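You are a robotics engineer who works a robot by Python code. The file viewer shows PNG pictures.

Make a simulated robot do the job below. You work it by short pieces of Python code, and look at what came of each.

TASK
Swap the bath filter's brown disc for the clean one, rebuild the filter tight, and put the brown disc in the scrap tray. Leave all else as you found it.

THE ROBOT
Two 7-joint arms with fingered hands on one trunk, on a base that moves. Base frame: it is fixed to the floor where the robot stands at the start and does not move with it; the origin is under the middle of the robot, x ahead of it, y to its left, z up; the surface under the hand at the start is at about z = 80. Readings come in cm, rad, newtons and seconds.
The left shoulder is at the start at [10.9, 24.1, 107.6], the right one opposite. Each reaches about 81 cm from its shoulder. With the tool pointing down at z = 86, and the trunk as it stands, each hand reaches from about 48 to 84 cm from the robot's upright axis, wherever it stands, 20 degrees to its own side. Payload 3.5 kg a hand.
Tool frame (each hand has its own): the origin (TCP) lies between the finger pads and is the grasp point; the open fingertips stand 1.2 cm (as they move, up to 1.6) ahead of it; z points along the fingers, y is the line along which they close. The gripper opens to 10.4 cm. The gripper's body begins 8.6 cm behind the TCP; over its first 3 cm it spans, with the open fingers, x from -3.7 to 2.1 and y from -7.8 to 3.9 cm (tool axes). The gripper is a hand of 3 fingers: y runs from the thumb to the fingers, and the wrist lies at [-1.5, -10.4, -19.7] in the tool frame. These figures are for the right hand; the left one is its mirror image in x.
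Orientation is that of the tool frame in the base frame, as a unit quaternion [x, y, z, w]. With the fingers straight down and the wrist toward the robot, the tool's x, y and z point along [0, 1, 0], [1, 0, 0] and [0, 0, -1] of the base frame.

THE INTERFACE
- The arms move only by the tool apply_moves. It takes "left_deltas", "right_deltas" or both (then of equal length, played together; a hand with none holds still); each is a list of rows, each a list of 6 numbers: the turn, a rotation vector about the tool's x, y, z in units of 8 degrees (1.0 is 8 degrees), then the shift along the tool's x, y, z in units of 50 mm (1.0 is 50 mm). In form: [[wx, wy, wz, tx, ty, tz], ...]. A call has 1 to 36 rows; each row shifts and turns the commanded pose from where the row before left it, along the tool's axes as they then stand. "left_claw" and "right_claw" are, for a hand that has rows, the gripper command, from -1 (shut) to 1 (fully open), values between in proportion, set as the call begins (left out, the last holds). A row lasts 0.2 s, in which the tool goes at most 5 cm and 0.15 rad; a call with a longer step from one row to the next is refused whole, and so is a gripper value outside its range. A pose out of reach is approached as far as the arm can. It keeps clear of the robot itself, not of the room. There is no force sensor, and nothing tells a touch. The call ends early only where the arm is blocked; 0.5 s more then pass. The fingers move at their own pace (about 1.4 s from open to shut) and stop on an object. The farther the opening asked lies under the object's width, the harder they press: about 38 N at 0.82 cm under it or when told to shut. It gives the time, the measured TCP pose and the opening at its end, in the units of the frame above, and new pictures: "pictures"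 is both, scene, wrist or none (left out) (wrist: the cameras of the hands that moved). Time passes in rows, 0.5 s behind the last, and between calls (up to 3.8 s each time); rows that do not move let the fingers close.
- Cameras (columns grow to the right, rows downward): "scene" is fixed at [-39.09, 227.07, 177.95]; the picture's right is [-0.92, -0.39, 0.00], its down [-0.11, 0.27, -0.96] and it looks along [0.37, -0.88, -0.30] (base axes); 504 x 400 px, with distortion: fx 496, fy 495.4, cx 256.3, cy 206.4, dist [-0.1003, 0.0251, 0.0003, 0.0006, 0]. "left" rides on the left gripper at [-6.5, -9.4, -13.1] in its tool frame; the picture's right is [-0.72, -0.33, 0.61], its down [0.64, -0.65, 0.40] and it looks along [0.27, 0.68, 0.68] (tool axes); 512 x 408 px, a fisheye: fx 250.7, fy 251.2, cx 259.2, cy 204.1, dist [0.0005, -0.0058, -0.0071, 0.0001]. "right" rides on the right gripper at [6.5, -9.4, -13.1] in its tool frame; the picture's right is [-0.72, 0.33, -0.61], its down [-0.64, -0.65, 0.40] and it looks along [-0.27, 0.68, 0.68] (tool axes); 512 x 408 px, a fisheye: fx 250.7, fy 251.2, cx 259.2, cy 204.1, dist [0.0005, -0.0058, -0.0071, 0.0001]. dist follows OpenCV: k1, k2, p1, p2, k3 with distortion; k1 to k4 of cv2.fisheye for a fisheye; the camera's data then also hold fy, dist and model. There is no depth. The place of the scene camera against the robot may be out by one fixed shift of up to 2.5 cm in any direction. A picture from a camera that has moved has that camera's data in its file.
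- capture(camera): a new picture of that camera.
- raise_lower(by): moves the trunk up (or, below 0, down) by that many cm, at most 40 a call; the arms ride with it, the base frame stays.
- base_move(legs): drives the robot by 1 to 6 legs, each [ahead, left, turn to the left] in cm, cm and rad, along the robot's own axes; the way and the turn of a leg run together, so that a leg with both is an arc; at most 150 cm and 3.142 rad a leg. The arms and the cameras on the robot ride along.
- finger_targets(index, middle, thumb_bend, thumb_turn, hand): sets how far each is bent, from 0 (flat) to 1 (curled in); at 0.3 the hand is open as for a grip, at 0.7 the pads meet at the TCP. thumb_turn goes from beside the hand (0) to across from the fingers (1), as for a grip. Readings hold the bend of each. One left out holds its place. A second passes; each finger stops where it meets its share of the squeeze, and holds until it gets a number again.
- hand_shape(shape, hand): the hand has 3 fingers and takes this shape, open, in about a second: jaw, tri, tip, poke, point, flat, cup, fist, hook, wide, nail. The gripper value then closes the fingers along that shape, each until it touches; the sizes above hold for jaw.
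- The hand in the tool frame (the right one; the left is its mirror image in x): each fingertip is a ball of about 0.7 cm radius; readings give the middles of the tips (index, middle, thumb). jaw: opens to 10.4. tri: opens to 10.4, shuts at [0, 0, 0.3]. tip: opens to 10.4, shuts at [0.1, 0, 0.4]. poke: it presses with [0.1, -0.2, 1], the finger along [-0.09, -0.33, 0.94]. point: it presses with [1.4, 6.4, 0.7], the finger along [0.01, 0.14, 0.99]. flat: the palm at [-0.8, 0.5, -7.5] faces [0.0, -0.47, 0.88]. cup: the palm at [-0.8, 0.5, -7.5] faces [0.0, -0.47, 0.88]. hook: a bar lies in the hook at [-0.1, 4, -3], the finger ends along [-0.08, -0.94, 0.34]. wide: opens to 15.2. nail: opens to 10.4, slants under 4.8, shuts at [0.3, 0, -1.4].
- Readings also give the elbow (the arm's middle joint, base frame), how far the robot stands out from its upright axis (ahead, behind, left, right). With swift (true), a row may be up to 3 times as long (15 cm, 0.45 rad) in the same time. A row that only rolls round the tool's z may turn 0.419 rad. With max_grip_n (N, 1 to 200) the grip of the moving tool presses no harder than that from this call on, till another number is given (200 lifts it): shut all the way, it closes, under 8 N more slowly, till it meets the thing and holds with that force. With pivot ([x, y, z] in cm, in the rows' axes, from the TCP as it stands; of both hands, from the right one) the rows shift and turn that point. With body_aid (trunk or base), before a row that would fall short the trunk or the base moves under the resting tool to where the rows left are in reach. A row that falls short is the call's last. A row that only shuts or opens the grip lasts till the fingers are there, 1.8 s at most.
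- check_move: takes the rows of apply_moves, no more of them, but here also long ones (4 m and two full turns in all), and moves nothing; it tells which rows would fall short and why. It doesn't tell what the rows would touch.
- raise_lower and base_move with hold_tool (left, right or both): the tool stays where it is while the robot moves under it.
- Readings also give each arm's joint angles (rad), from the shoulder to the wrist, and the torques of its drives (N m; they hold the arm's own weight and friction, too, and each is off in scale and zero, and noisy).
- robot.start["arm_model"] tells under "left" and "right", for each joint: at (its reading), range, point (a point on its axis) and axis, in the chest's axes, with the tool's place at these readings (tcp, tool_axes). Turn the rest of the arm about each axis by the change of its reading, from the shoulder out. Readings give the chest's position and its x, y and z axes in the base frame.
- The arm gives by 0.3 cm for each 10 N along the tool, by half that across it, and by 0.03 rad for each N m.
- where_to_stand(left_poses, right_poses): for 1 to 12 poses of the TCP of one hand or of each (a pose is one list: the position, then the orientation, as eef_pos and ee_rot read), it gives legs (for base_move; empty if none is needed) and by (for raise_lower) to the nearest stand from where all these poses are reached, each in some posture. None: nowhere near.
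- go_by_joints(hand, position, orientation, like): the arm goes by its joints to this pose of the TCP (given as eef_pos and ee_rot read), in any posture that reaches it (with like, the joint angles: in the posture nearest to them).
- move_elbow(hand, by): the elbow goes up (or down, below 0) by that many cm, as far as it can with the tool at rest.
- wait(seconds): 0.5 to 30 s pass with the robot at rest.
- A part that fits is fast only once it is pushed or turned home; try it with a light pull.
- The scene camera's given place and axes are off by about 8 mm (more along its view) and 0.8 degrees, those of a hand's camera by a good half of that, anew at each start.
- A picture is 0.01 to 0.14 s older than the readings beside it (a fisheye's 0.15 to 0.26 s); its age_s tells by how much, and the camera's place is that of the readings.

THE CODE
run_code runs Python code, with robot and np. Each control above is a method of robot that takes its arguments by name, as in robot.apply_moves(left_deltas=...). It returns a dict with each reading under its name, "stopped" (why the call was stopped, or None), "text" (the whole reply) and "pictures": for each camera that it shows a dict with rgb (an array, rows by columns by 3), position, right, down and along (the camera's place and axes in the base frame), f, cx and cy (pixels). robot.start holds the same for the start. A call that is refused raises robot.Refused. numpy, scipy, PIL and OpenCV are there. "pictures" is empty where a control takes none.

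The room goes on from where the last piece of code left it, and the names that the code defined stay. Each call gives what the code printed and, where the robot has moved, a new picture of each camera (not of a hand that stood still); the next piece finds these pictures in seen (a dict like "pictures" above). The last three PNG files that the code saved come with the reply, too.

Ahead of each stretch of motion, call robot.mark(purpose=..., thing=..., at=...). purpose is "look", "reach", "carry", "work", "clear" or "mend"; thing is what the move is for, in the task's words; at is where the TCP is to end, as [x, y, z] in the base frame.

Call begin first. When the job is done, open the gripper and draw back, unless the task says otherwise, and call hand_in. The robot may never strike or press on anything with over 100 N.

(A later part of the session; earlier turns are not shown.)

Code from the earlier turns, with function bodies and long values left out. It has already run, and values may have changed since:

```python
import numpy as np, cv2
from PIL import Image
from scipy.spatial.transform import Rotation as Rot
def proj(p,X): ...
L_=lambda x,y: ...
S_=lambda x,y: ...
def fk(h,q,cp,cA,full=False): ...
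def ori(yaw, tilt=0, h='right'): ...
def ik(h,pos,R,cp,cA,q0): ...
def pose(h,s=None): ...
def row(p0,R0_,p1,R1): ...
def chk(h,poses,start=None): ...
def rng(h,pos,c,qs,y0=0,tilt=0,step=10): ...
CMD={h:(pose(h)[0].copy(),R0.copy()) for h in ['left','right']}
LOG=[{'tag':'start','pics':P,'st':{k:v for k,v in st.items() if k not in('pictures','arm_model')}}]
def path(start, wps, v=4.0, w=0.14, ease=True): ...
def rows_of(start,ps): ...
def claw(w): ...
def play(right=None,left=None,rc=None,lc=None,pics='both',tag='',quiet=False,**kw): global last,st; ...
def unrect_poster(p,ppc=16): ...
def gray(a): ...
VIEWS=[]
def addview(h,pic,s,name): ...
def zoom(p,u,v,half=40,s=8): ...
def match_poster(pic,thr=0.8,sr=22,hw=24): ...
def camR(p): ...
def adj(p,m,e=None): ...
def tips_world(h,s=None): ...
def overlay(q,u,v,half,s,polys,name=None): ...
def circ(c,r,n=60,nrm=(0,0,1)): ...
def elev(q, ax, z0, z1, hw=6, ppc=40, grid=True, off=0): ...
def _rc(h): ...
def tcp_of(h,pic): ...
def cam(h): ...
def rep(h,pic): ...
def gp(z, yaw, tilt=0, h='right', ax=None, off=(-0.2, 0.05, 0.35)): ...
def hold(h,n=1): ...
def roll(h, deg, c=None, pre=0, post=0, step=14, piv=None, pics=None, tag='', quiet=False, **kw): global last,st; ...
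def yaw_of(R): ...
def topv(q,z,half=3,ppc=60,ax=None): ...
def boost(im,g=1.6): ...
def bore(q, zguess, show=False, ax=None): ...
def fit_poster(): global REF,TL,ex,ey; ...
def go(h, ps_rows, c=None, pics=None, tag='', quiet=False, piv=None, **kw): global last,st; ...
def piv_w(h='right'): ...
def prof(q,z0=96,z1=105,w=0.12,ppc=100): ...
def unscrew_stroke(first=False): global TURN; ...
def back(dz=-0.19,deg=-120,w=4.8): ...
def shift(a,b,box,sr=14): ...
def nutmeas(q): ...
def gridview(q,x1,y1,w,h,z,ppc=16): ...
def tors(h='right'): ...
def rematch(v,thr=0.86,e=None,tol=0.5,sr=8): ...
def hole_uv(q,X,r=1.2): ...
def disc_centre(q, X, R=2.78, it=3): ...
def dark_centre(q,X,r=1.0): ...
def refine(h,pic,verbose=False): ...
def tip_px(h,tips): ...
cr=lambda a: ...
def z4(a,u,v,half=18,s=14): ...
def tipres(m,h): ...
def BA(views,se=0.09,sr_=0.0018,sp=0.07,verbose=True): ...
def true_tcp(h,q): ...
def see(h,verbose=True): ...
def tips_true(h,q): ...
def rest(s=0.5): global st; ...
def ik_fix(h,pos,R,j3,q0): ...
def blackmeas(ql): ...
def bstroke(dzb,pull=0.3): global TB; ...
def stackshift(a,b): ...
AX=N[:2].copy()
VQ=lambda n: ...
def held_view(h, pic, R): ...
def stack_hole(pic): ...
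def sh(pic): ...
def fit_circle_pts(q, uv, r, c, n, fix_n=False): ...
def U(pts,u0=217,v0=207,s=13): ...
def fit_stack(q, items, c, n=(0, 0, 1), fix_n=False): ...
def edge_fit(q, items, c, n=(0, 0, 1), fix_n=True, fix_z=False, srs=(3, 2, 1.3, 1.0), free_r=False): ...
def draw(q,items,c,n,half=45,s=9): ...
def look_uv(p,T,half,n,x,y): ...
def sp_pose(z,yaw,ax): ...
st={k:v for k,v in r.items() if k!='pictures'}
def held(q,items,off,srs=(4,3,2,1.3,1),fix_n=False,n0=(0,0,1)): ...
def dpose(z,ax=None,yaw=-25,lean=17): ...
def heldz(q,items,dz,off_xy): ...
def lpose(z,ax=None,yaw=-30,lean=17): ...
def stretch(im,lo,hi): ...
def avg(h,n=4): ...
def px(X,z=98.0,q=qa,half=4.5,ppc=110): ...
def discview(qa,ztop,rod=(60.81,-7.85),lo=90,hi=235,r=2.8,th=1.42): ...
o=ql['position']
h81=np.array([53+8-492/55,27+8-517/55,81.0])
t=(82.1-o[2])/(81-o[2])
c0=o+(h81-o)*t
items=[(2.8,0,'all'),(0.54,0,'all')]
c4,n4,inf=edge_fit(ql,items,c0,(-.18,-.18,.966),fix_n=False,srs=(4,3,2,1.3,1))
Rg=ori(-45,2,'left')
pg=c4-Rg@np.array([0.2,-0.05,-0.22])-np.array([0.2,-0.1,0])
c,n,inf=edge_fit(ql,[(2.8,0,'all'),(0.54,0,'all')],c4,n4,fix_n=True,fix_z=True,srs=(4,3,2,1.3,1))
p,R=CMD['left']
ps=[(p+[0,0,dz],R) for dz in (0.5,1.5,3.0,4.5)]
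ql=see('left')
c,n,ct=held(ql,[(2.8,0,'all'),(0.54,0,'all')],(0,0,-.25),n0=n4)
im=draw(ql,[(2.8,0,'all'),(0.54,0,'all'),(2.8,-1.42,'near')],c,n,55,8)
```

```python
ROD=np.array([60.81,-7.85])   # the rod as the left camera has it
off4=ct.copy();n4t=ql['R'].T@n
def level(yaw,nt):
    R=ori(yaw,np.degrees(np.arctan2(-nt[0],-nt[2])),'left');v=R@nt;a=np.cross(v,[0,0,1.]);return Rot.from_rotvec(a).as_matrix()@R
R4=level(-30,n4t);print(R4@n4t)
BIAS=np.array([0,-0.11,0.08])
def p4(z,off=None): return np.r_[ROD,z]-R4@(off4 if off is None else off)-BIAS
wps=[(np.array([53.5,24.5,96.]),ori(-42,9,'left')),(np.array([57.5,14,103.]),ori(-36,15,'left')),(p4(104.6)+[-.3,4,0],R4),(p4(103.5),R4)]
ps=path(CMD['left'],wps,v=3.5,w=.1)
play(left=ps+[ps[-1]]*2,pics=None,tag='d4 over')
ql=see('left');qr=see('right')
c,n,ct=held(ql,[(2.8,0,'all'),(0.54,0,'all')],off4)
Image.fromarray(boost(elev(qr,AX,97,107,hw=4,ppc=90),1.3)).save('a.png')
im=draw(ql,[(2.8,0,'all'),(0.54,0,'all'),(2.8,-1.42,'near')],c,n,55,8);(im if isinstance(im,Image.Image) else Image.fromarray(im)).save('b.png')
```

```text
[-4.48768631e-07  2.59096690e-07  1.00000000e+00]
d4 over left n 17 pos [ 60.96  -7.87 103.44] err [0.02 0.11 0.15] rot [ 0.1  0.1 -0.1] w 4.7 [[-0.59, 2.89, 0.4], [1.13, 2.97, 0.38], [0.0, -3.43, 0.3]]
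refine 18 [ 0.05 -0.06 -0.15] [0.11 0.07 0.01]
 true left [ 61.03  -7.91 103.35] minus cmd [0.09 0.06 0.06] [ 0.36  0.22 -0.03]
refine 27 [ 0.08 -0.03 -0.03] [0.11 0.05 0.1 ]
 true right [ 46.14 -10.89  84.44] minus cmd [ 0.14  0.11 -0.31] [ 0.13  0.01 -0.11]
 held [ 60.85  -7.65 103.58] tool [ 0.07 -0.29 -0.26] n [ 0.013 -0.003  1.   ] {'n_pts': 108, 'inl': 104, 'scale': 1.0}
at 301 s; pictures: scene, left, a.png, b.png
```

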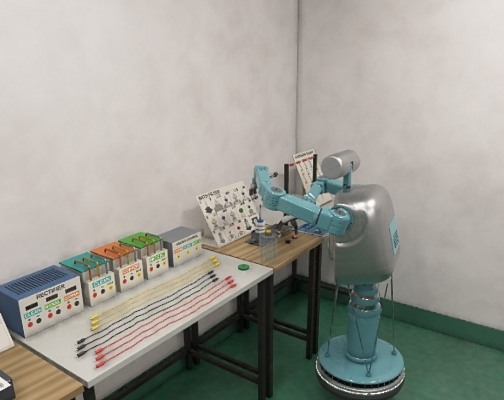

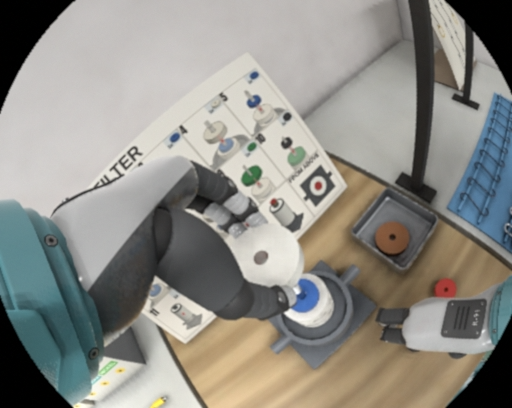

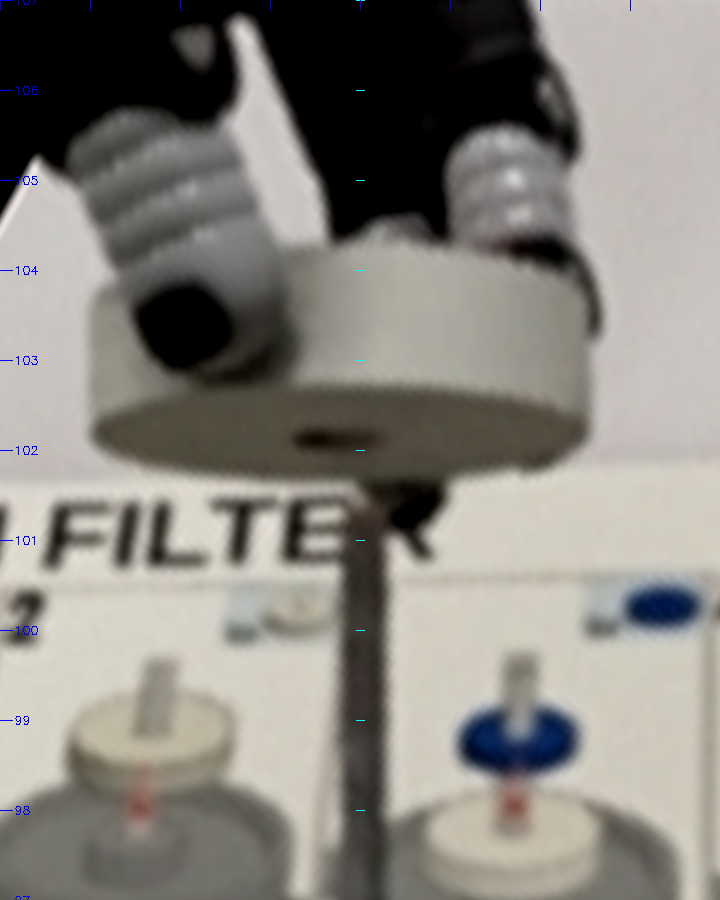

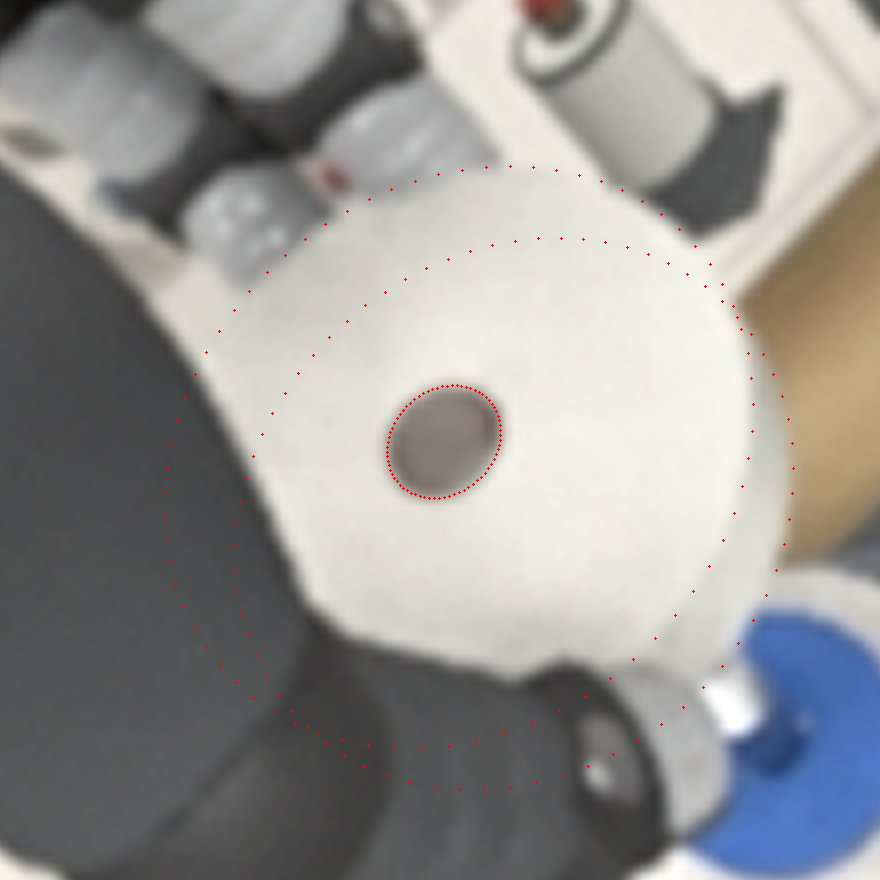

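```python
p,R=CMD['left'];s=np.array([-0.0,-0.22,0])
ps=[(p+s+[0,0,-dz],R) for dz in (0.1,0.4,0.8,1.3,2.0,3.0,4.0,4.8,5.2)]
play(left=ps+[ps[-1]]*2,pics=None,tag='d4 thread');print(tors('left'))
ql=see('left');qr=see('right')
c,n,ct=held(ql,[(2.8,0,'all')],off4)
Image.fromarray(boost(elev(qr,AX,94,102,hw=4,ppc=100),1.3)).save('b.png')
def discview(qa,ztop,rod=(60.81,-7.85),lo=90,hi=245,r=2.8,th=1.42,rh=.54):
    im=stretch(topv(qa,ztop,half=4.5,ppc=110),lo,hi).copy()
    for zz,col,rr in((ztop,(255,0,0),r),(ztop-th,(0,255,0),r),(101.35,(255,0,255),.275),(ztop,(255,255,0),rh)):
        for u in px(circ(np.r_[rod,zz],rr,int(20+25*rr),(0,0,1)),ztop,qa): cv2.circle(im,(int(u[0]),int(u[1])),1,col,-1)
    return im
Image.fromarray(discview(ql,ql['tcp'][2]+0.2)).save('a.png')
```

```text
d4 thread left n 11 pos [61.06 -8.23 98.1 ] err [ 0.12 -0.03  0.01] rot [0.3 0.2 0. ] w 4.7 [[-0.59, 2.89, 0.4], [1.13, 2.97, 0.38], [0.0, -3.43, 0.3]]
[13.69, -0.54, 5.85, -2.04, -0.11, 0.73, 0.08]
refine 22 [ 0.01 -0.05 -0.04] [ 0.1   0.16 -0.07]
 true left [60.96 -8.28 98.17] minus cmd [ 0.03 -0.09  0.08] [ 0.36  0.27 -0.03]
refine 22 [ 0.05  0.02 -0.01] [0.11 0.01 0.03]
 true right [ 46.12 -10.87  84.47] minus cmd [ 0.12  0.13 -0.28] [ 0.12 -0.03 -0.19]
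 held [60.42 -7.8  99.12] tool [-0.12 -0.73 -0.93] n [ 0.078 -0.032  0.996] {'n_pts': 35, 'inl': 33, 'scale': 1.0}
at 304 s; pictures: scene, left, b.png, a.png
```

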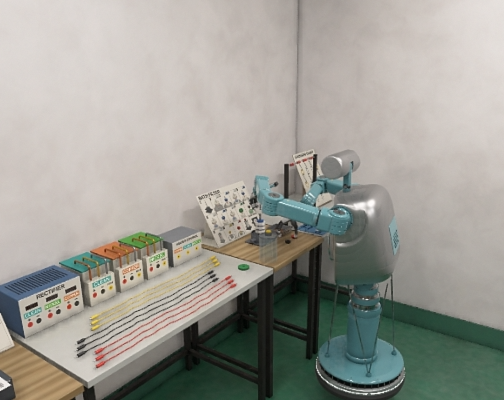

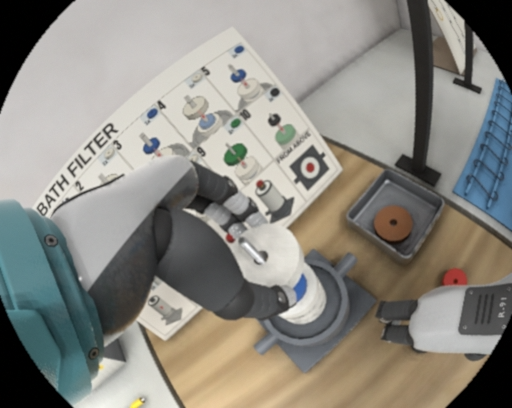

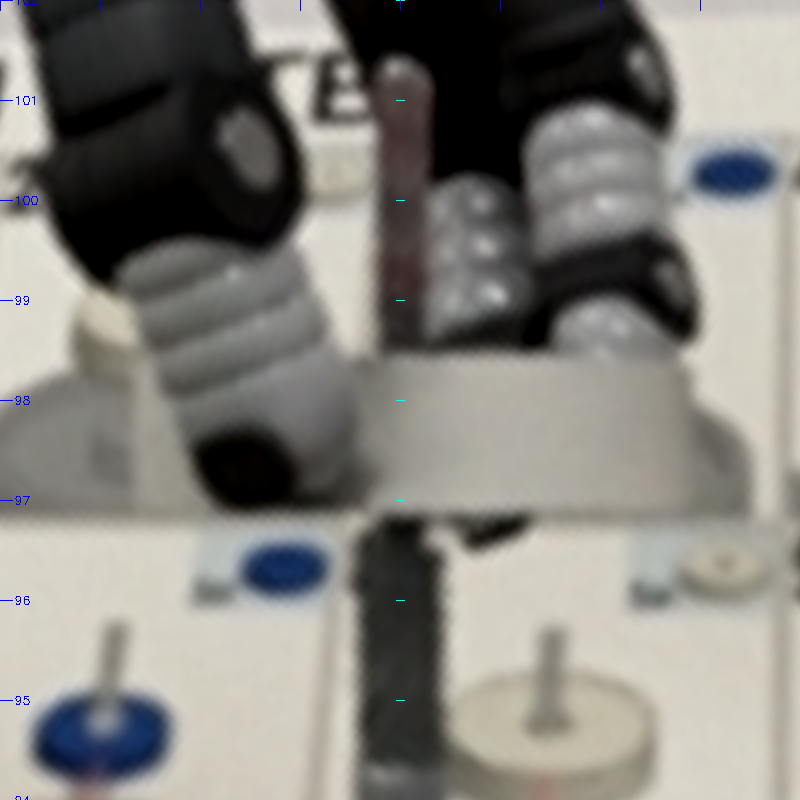

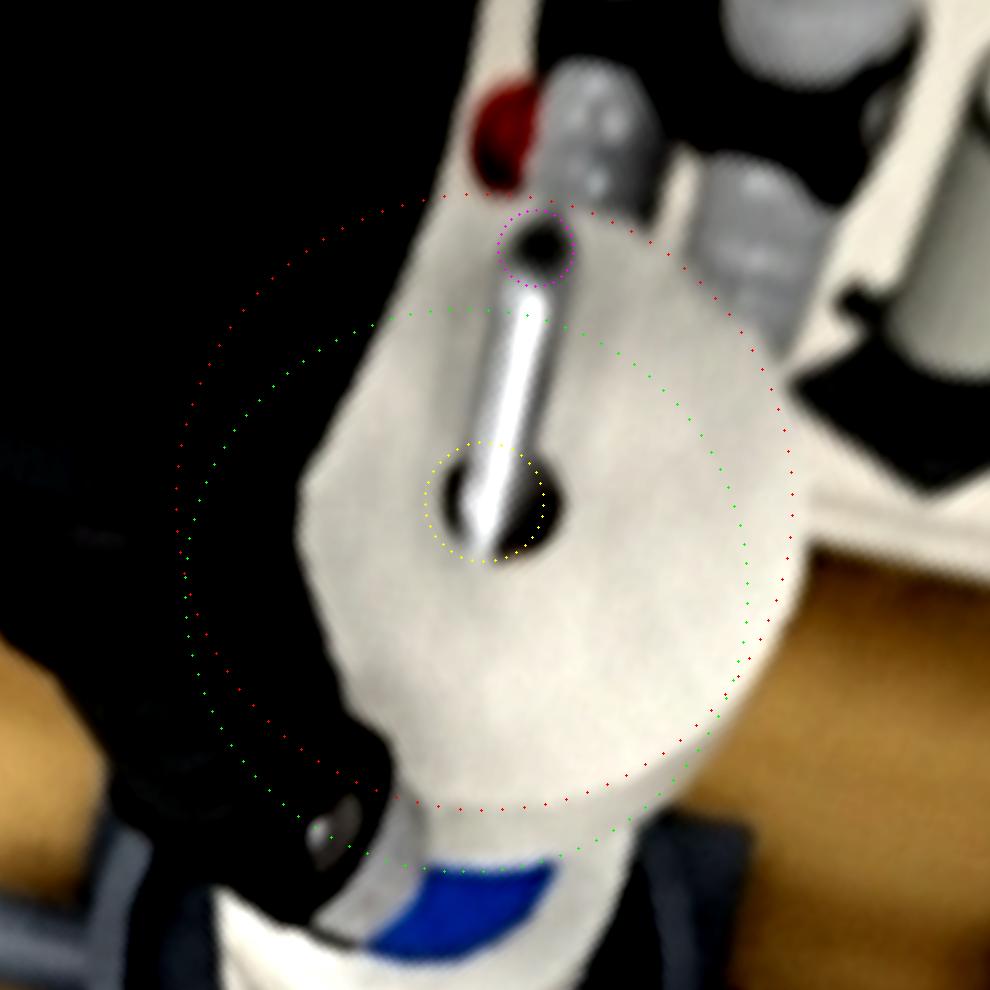

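```python
p,R=CMD['left'];s=np.array([0.02,0.13,0])
ps=[(p+s+[0,0,-dz],R) for dz in (0.0,0.15,0.35,0.6,0.85)]
play(left=ps+[ps[-1]]*2,pics=None,tag='d4 step');print(tors('left'))
ql=see('left');qr=see('right')
Image.fromarray(boost(elev(qr,AX,94,102,hw=4,ppc=80),1.3)).save('b.png')
Image.fromarray(discview(ql,ql['tcp'][2]+0.2)[150:900,150:900]).save('a.png')
```

```text
d4 step left n 7 pos [60.98 -8.15 97.24] err [ 0.02 -0.08 -0.  ] rot [0.2 0.2 0. ] w 4.62 [[-0.39, 2.89, 0.37], [1.13, 2.97, 0.38], [0.0, -3.43, 0.3]]
[13.5, -0.03, 5.64, -2.0, -0.24, 0.74, 0.1]
refine 22 [-0.02  0.02  0.16] [ 0.11  0.06 -0.09]
 true left [60.96 -8.12 97.44] minus cmd [ 0.   -0.05  0.2 ] [ 0.33  0.2  -0.04]
refine 21 [ 0.06  0.02 -0.03] [0.11 0.   0.03]
 true right [ 46.13 -10.87  84.46] minus cmd [ 0.13  0.13 -0.29] [ 0.13 -0.03 -0.19]
at 305 s; pictures: scene, left, b.png, a.png
```

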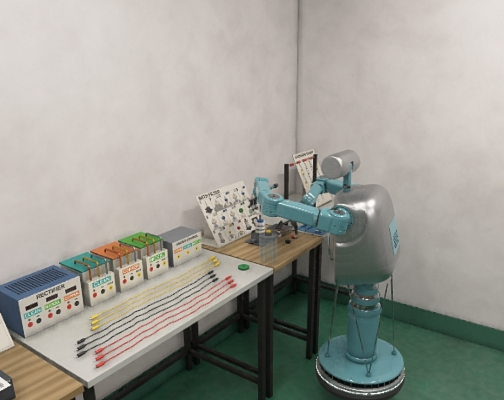

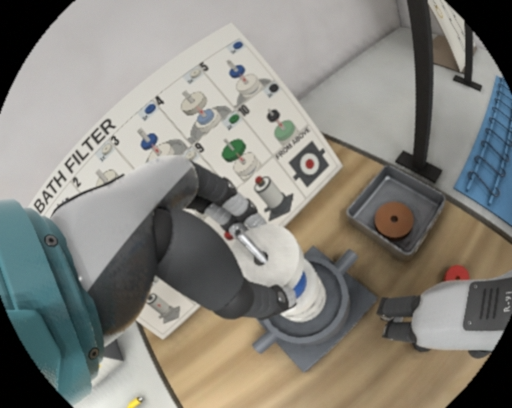

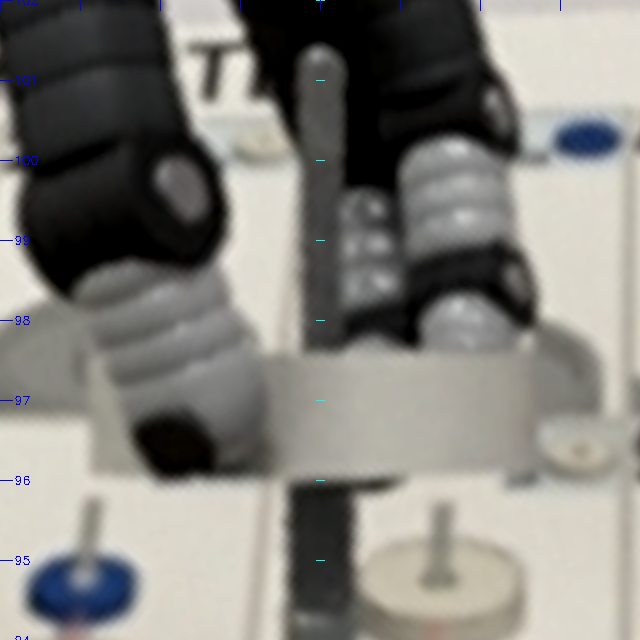

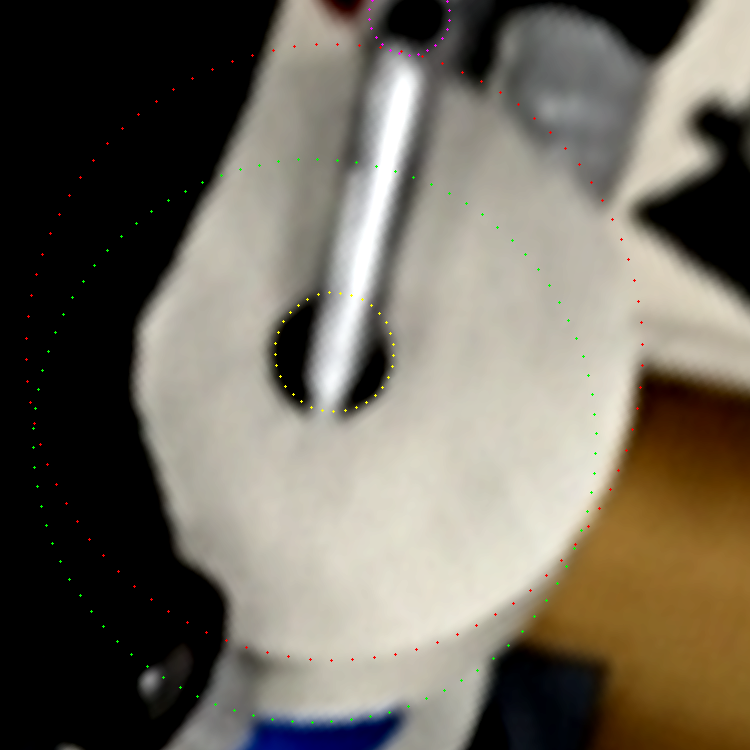

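```python
p,R=CMD['left']
ps=[(p+[0.02,-0.02,-dz],R) for dz in (0.5,1.3,2.2,3.0,3.55,3.85)]
play(left=ps+[ps[-1]],pics=None,tag='d4 seat');print(tors('left'))
qr=see('right',False)
Image.fromarray(boost(elev(qr,AX,86,104,hw=6,ppc=45),1.3)).save('a.png')
print(st['left_eef_pos'])
```

```text
d4 seat left n 7 pos [61.08 -8.15 93.45] err [ 0.1  -0.06  0.06] rot [0.2 0.2 0. ] w 4.64 [[-0.39, 2.89, 0.37], [1.13, 2.97, 0.38], [0.0, -3.43, 0.3]]
[13.5, 0.59, 5.69, -1.83, -0.24, 0.64, 0.09]
[61.08, -8.15, 93.45]
at 307 s; pictures: scene, left, a.png
```

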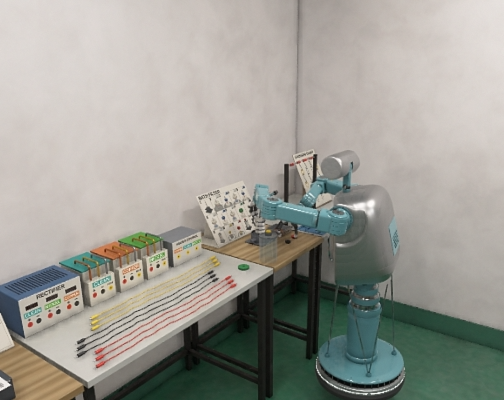

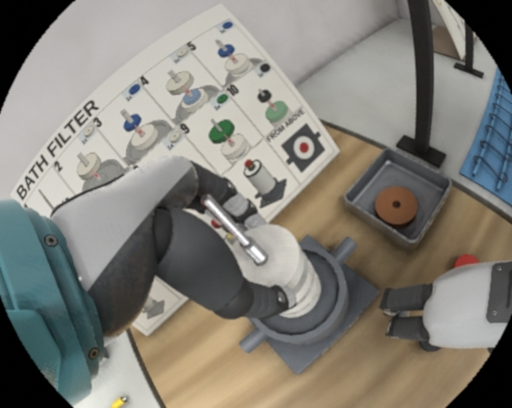

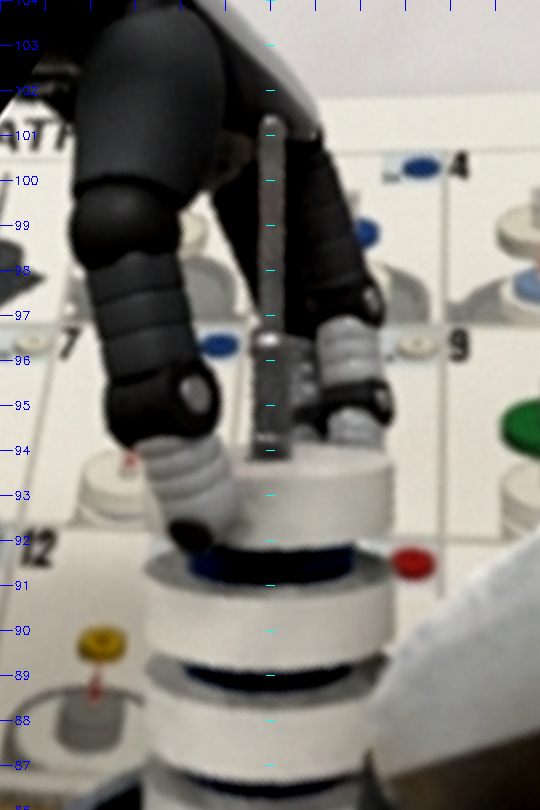

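```python
p,R=CMD['left']
robot.mark(purpose='clear',thing='top white disc, seated',at=list(map(float,p-R[:,2]*10)))
play(left=hold('left',1),lc=claw(7.3),pics=None,tag='d4 open')
play(left=path(CMD['left'],[(p-R[:,2]*10,R)],v=3.0),pics=None,tag='withdraw')
GR=np.array([54.4,28.4]);Rgr=ori(-35,0,'left')
robot.mark(purpose='reach',thing='green plate (fallen on the next table)',at=[54.3,28.3,81.3])
wps=[(np.array([60,7,105.]),ori(-32,10,'left')),(np.array([55.5,25.5,98.]),Rgr),(np.array([54.1,28.3,83.5]),Rgr)]
ps=path(CMD['left'],wps,v=4.0)
play(left=ps+[ps[-1]]*2,pics=None,tag='to green')
ql=see('left')
GI=[(2.8,0,'all'),(0.54,0,'all'),(2.8,-1.03,'near')]
cg,ng,inf=edge_fit(ql,GI,np.r_[GR,80.98],fix_z=True,srs=(6,4,3,2,1.3,1));print(cg,inf)
cg2,ng2,inf=edge_fit(ql,GI,cg,fix_n=False);print(cg2,ng2,inf)
im=draw(ql,GI,cg,ng,55,8);(im if isinstance(im,Image.Image) else Image.fromarray(im)).save('b.png')
qr=see('right',False)
Image.fromarray(boost(elev(qr,AX,84,104,hw=7,ppc=45),1.3)).save('c.png')
```

```text
d4 open left n 1 pos [61.09 -8.13 93.44] err [ 0.11 -0.04  0.05] rot [0.2 0.2 0. ] w 7.51 [[-0.52, 4.28, 0.34], [1.09, 4.43, 0.46], [0.01, -4.5, 0.32]]
withdraw left n 5 pos [ 62.5   -5.93 102.92] err [-0.03 -0.25 -0.05] rot [ 0.  -0.1  0.1] w 7.51 [[-0.52, 4.28, 0.34], [1.09, 4.43, 0.46], [0.02, -4.36, 0.3]]
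to green left n 16 pos [54.1  28.08 83.17] err [ 0.   -0.22 -0.33] rot [-0.2  0.  -0.2] w 7.51 [[-0.52, 4.28, 0.34], [1.09, 4.43, 0.46], [0.02, -4.36, 0.3]]
refine 20 [-0.    0.02 -0.01] [-0.07  0.02  0.05]
 true left [54.09 28.15 83.3 ] minus cmd [-0.01 -0.15 -0.2 ] [ 0.02  0.08 -0.18]
[54.38324591 28.44260016 80.98      ] {'n_pts': 153, 'inl': 119, 'scale': 1.0}
[54.613623   28.4261117  80.66497414] [-0.0075435   0.00459194  0.999961  ] {'n_pts': 156, 'inl': 153, 'scale': 1.0}
at 313 s; pictures: scene, left, b.png, c.png
```

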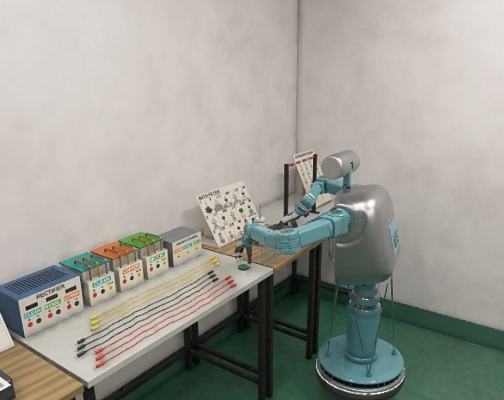

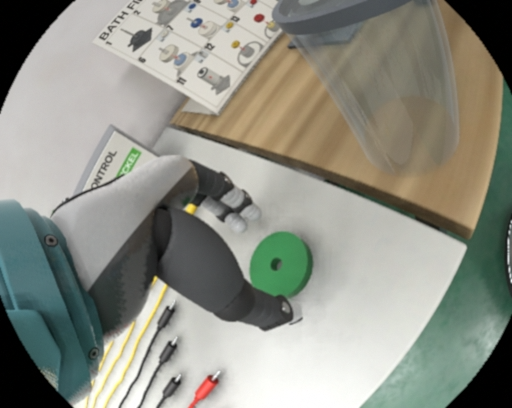

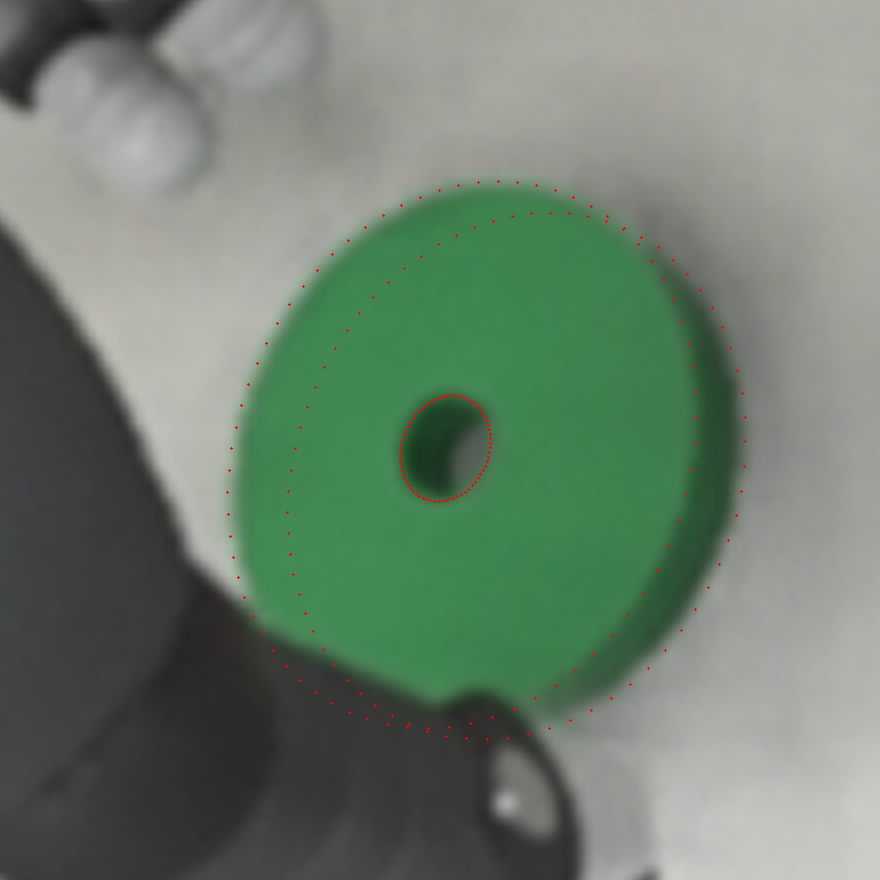

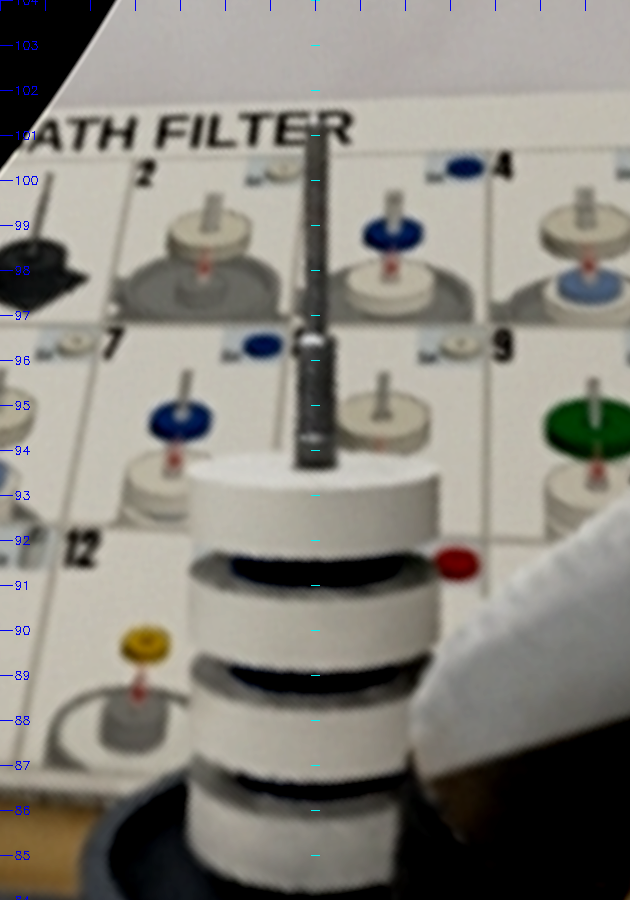

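```python
t0_=tors('left')
pg=np.array([54.42,28.44,81.3])-Rgr@np.array([0.17,-0.1,0])-np.array([0,-0.15,-0.15])
p,R=CMD['left']
ps=[(pg+[0,0,dz],Rgr) for dz in (1.2,0.5,0.15,0)]
play(left=ps+[ps[-1]]*2,lc=claw(7.0),pics=None,tag='green down');print(t0_,tors('left'))
ql=see('left')
c,n,inf=edge_fit(ql,GI,cg,fix_z=True);print(c,'tool',ql['R'].T@(c-ql['tcp']))
u=proj(ql,c);Image.fromarray(zoom(ql,int(u[0]),int(u[1]),75,6)).save('a.png')
```

```text
green down left n 6 pos [54.11 28.45 81.38] err [-0.29  0.06 -0.07] rot [-0.2  0.  -0.2] w 7.14 [[-0.54, 4.2, 0.45], [1.14, 4.14, 0.34], [-0.02, -4.33, 0.29]]
[8.37, -0.88, 6.38, -1.02, -0.1, 0.65, 0.14] [8.18, 0.66, 6.35, -0.48, -0.03, 0.76, 0.12]
refine 17 [ 0.07 -0.06 -0.01] [0.   0.04 0.01]
 true left [54.4  28.26 81.35] minus cmd [-0.   -0.14 -0.1 ] [-0.   -0.03 -0.22]
[54.36970353 28.43653961 80.98      ] tool [ 0.12608336 -0.13155285  0.37282135]
at 314 s; pictures: scene, left, a.png
```

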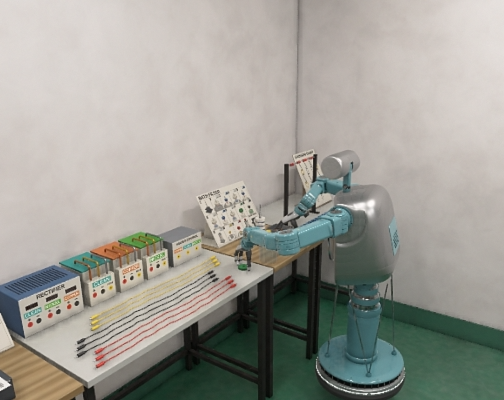

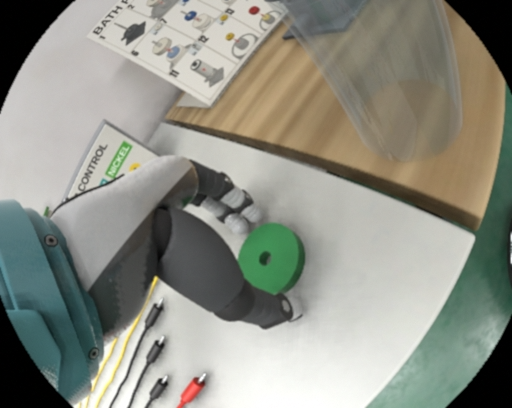

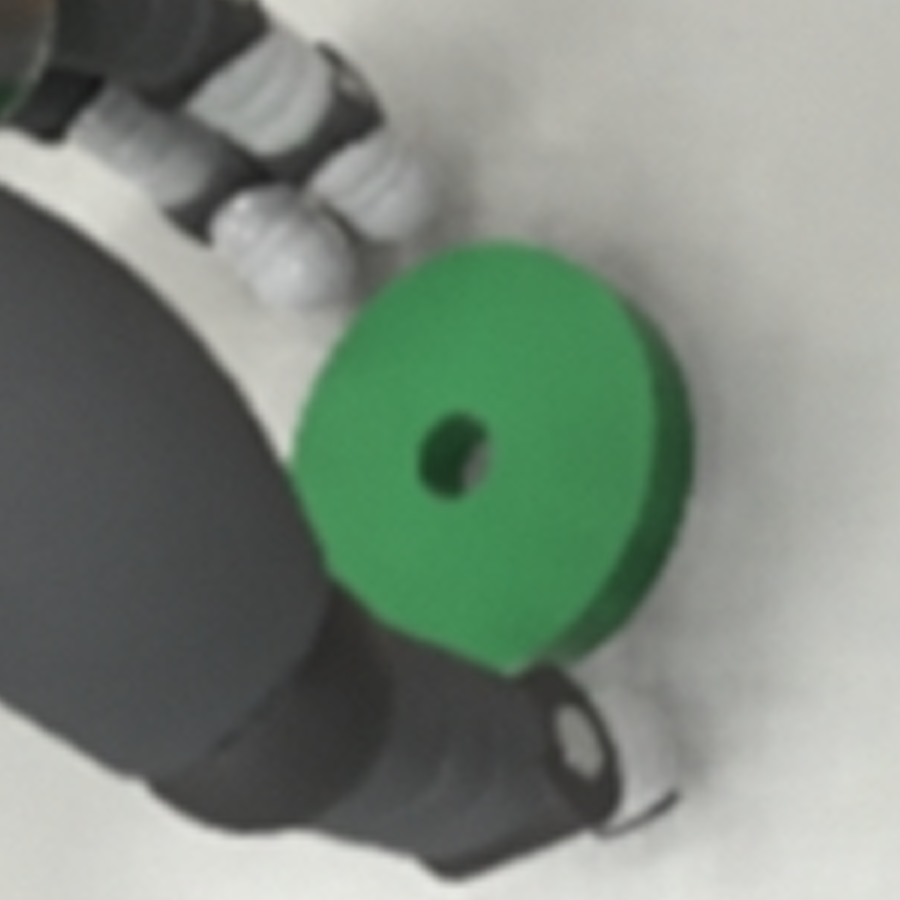

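```python
p,R=CMD['left']
play(left=[(p+[0,0,-0.15],R)],pics=None,tag='green touch');print(tors('left'))
play(left=hold('left',2),lc=-1,pics=None,tag='green close',max_grip_n=10);print(tors('left'))
robot.mark(purpose='carry',thing='green plate, onto the rod',at=[60.9,-8.1,94.9])
p,R=CMD['left']
ps=[(p+[0,0,dz],R) for dz in (0.4,1.2,2.0)]
play(left=ps+[ps[-1]]*2,pics=None,tag='green lift');print(tors('left'))
ql=see('left')
c,n,ct=held(ql,GI,(0.13,-0.2,0.3));print('n tool',ql['R'].T@n)
im=draw(ql,GI,c,n,75,6);(im if isinstance(im,Image.Image) else Image.fromarray(im)).save('b.png')
```

```text
green touch left n 1 pos [54.24 28.2  81.27] err [-0.16 -0.19 -0.03] rot [-0.2  0.  -0.2] w 7.14 [[-0.54, 4.2, 0.45], [1.14, 4.14, 0.34], [-0.02, -4.33, 0.29]]
[8.06, -0.56, 6.33, -0.85, -0.15, 0.82, 0.14]
green close left n 2 pos [54.24 28.2  81.25] err [-0.16 -0.19 -0.05] rot [-0.2  0.  -0.2] w 4.67 [[-0.54, 2.95, 0.37], [0.99, 2.91, 0.44], [-0.04, -3.51, 0.31]]
[8.56, 0.07, 6.72, -0.56, -0.01, 0.73, 0.13]
green lift left n 5 pos [54.37 28.37 83.31] err [-0.03 -0.02  0.01] rot [-0.2  0.  -0.2] w 4.67 [[-0.54, 2.95, 0.37], [0.99, 2.91, 0.44], [0.05, -3.42, 0.3]]
[8.74, -0.32, 6.82, -0.91, 0.04, 0.69, 0.04]
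refine 20 [ 0.03  0.03 -0.08] [ 0.01 -0.03  0.05]
 true left [54.55 28.39 83.27] minus cmd [ 0.15  0.   -0.03] [-0.04 -0.02 -0.2 ]
 held [54.54 28.61 82.72] tool [ 0.17 -0.13  0.55] n [-0.005  0.004  1.   ] {'n_pts': 136, 'inl': 129, 'scale': 1.0}
n tool [ 8.54508328e-05 -6.09516697e-03 -9.99981421e-01]
at 318 s; pictures: scene, left, b.png
```

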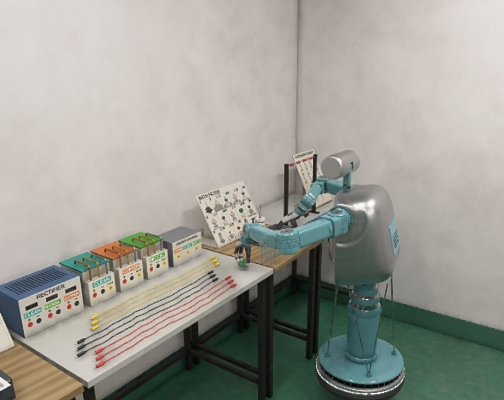

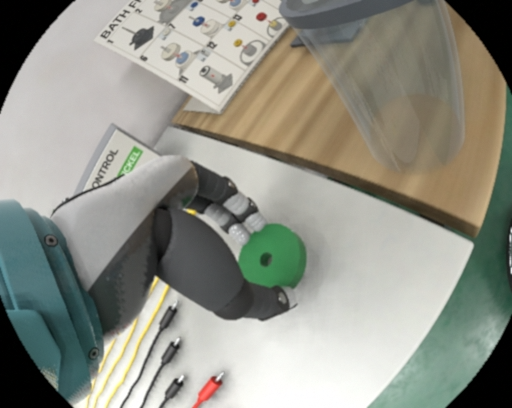

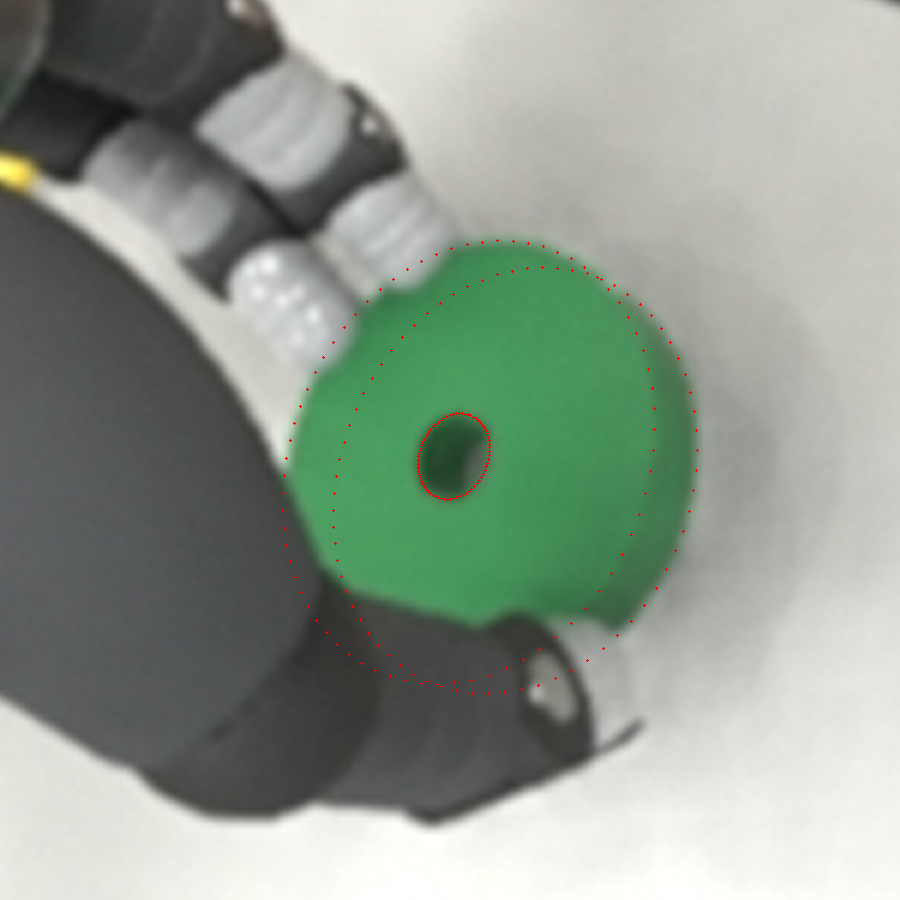

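```python
offG=np.array([0.04,-0.31,0.28]);RG=ori(-30,0,'left')
def pG(z): return np.r_[ROD,z]-RG@offG-np.array([0.05,0,0.05])
wps=[(np.array([55,27.5,92.]),Rgr),(np.array([57,21,100.5]),ori(-33,0,'left')),(np.array([59.5,8,104.]),RG),(pG(103.8)+[-.2,3,0],RG),(pG(103.1),RG)]
print(chk('left',wps+[(pG(94.6),RG)],CMD['left'])['text'])
ps=path(CMD['left'],wps,v=3.0,w=.1)
play(left=ps+[ps[-1]]*2,pics=None,tag='green over')
ql=see('left');qr=see('right')
c,ct=heldz(ql,GI,-0.28,ROD)
Image.fromarray(boost(elev(qr,AX,97,107,hw=4,ppc=90),1.5)).save('a.png')
im=draw(ql,GI,c,(0,0,1),75,6);(im if isinstance(im,Image.Image) else Image.fromarray(im)).save('b.png')
```

```text
every row is in reach
left fingertips at the last pose, as now bent (base frame): [[63.3, -10.1, 94.5], [64.0, -8.6, 94.5], [58.0, -6.4, 94.6]]
green over left n 20 pos [ 61.    -8.21 103.21] err [-0.01 -0.17 -0.12] rot [-0.3 -0.   0. ] w 4.68 [[-0.59, 2.95, 0.49], [0.99, 2.91, 0.44], [0.04, -3.5, 0.34]]
refine 18 [-0.05  0.03 -0.14] [-0.    0.05  0.08]
 true left [ 60.98  -8.19 103.25] minus cmd [-0.03 -0.15 -0.08] [-0.11  0.15 -0.1 ]
refine 28 [ 0.06 -0.01 -0.  ] [0.09 0.01 0.08]
 true right [ 46.09 -10.84  84.47] minus cmd [ 0.09  0.16 -0.28] [ 0.11 -0.02 -0.14]
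 heldz [ 60.68  -8.   102.97] tool [ 0.01 -0.36  0.28] {'n_pts': 118, 'inl': 86, 'scale': 1.0}
at 322 s; pictures: scene, left, a.png, b.png
```

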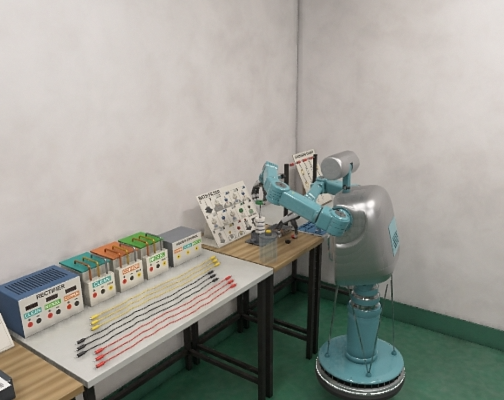

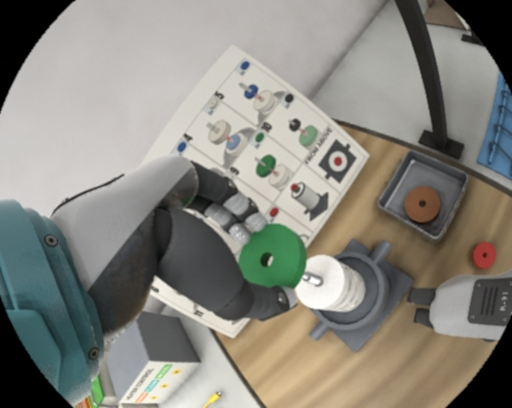

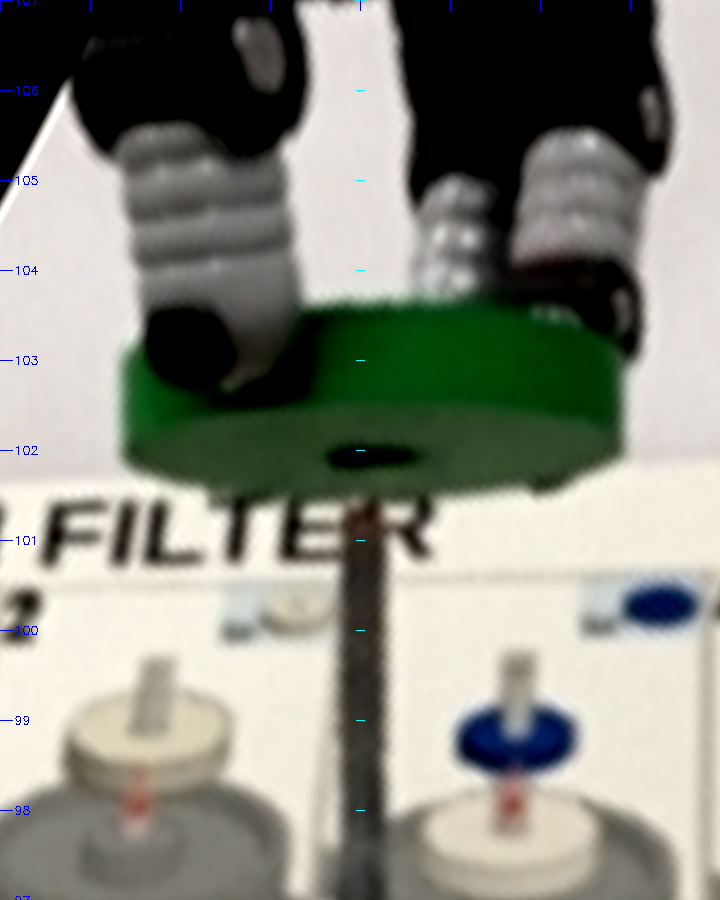

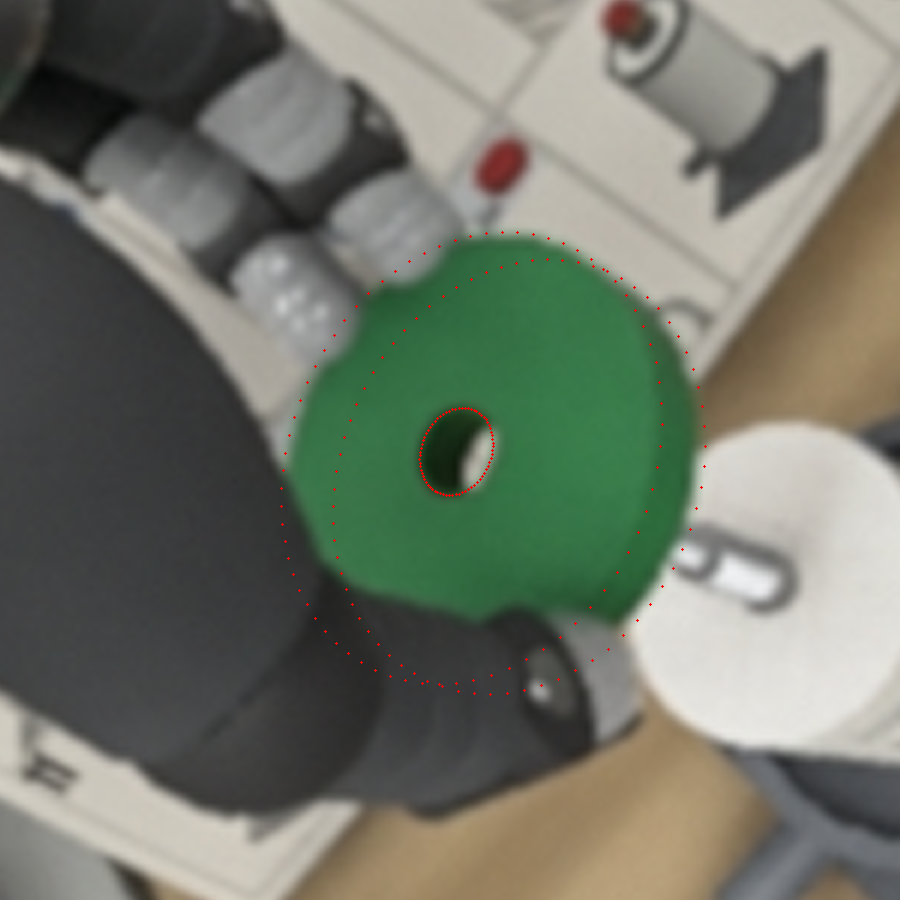

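```python
p,R=CMD['left'];s=np.array([0.12,0.12,0])
ps=[(p+s+[0,0,-dz],R) for dz in (0.1,0.4,0.8,1.3,2.0,3.0,4.0,4.7,5.05)]
play(left=ps+[ps[-1]]*2,pics=None,tag='green thread');print(tors('left'))
ql=see('left');qr=see('right')
c,ct=heldz(ql,[(2.76,0,'all'),(2.76,-1.03,'near')],-0.28,ROD)
Image.fromarray(boost(elev(qr,AX,94,102,hw=4,ppc=100),1.3)).save('b.png')
Image.fromarray(discview(ql,ql['tcp'][2]-0.28,lo=0,hi=230,r=2.77,th=1.03)).save('a.png')
```

```text
green thread left n 11 pos [61.15 -8.12 98.31] err [ 0.02 -0.2   0.03] rot [-0.3 -0.   0. ] w 4.65 [[-0.59, 2.95, 0.49], [1.13, 2.75, 0.42], [-0.1, -3.55, 0.26]]
[13.51, 0.83, 5.79, -2.38, -0.34, 0.66, 0.1]
refine 18 [-0.21 -0.04 -0.12] [ 0.08  0.02 -0.06]
 true left [61.14 -8.05 98.35] minus cmd [ 0.01 -0.13  0.07] [-0.13  0.03 -0.05]
refine 21 [ 0.04 -0.01 -0.01] [0.11 0.   0.06]
 true right [ 46.08 -10.85  84.47] minus cmd [ 0.08  0.15 -0.28] [ 0.13 -0.03 -0.16]
 heldz [60.78 -7.87 98.07] tool [-0.02 -0.4   0.28] {'n_pts': 59, 'inl': 53, 'scale': 1.0}
at 324 s; pictures: scene, left, b.png, a.png
```

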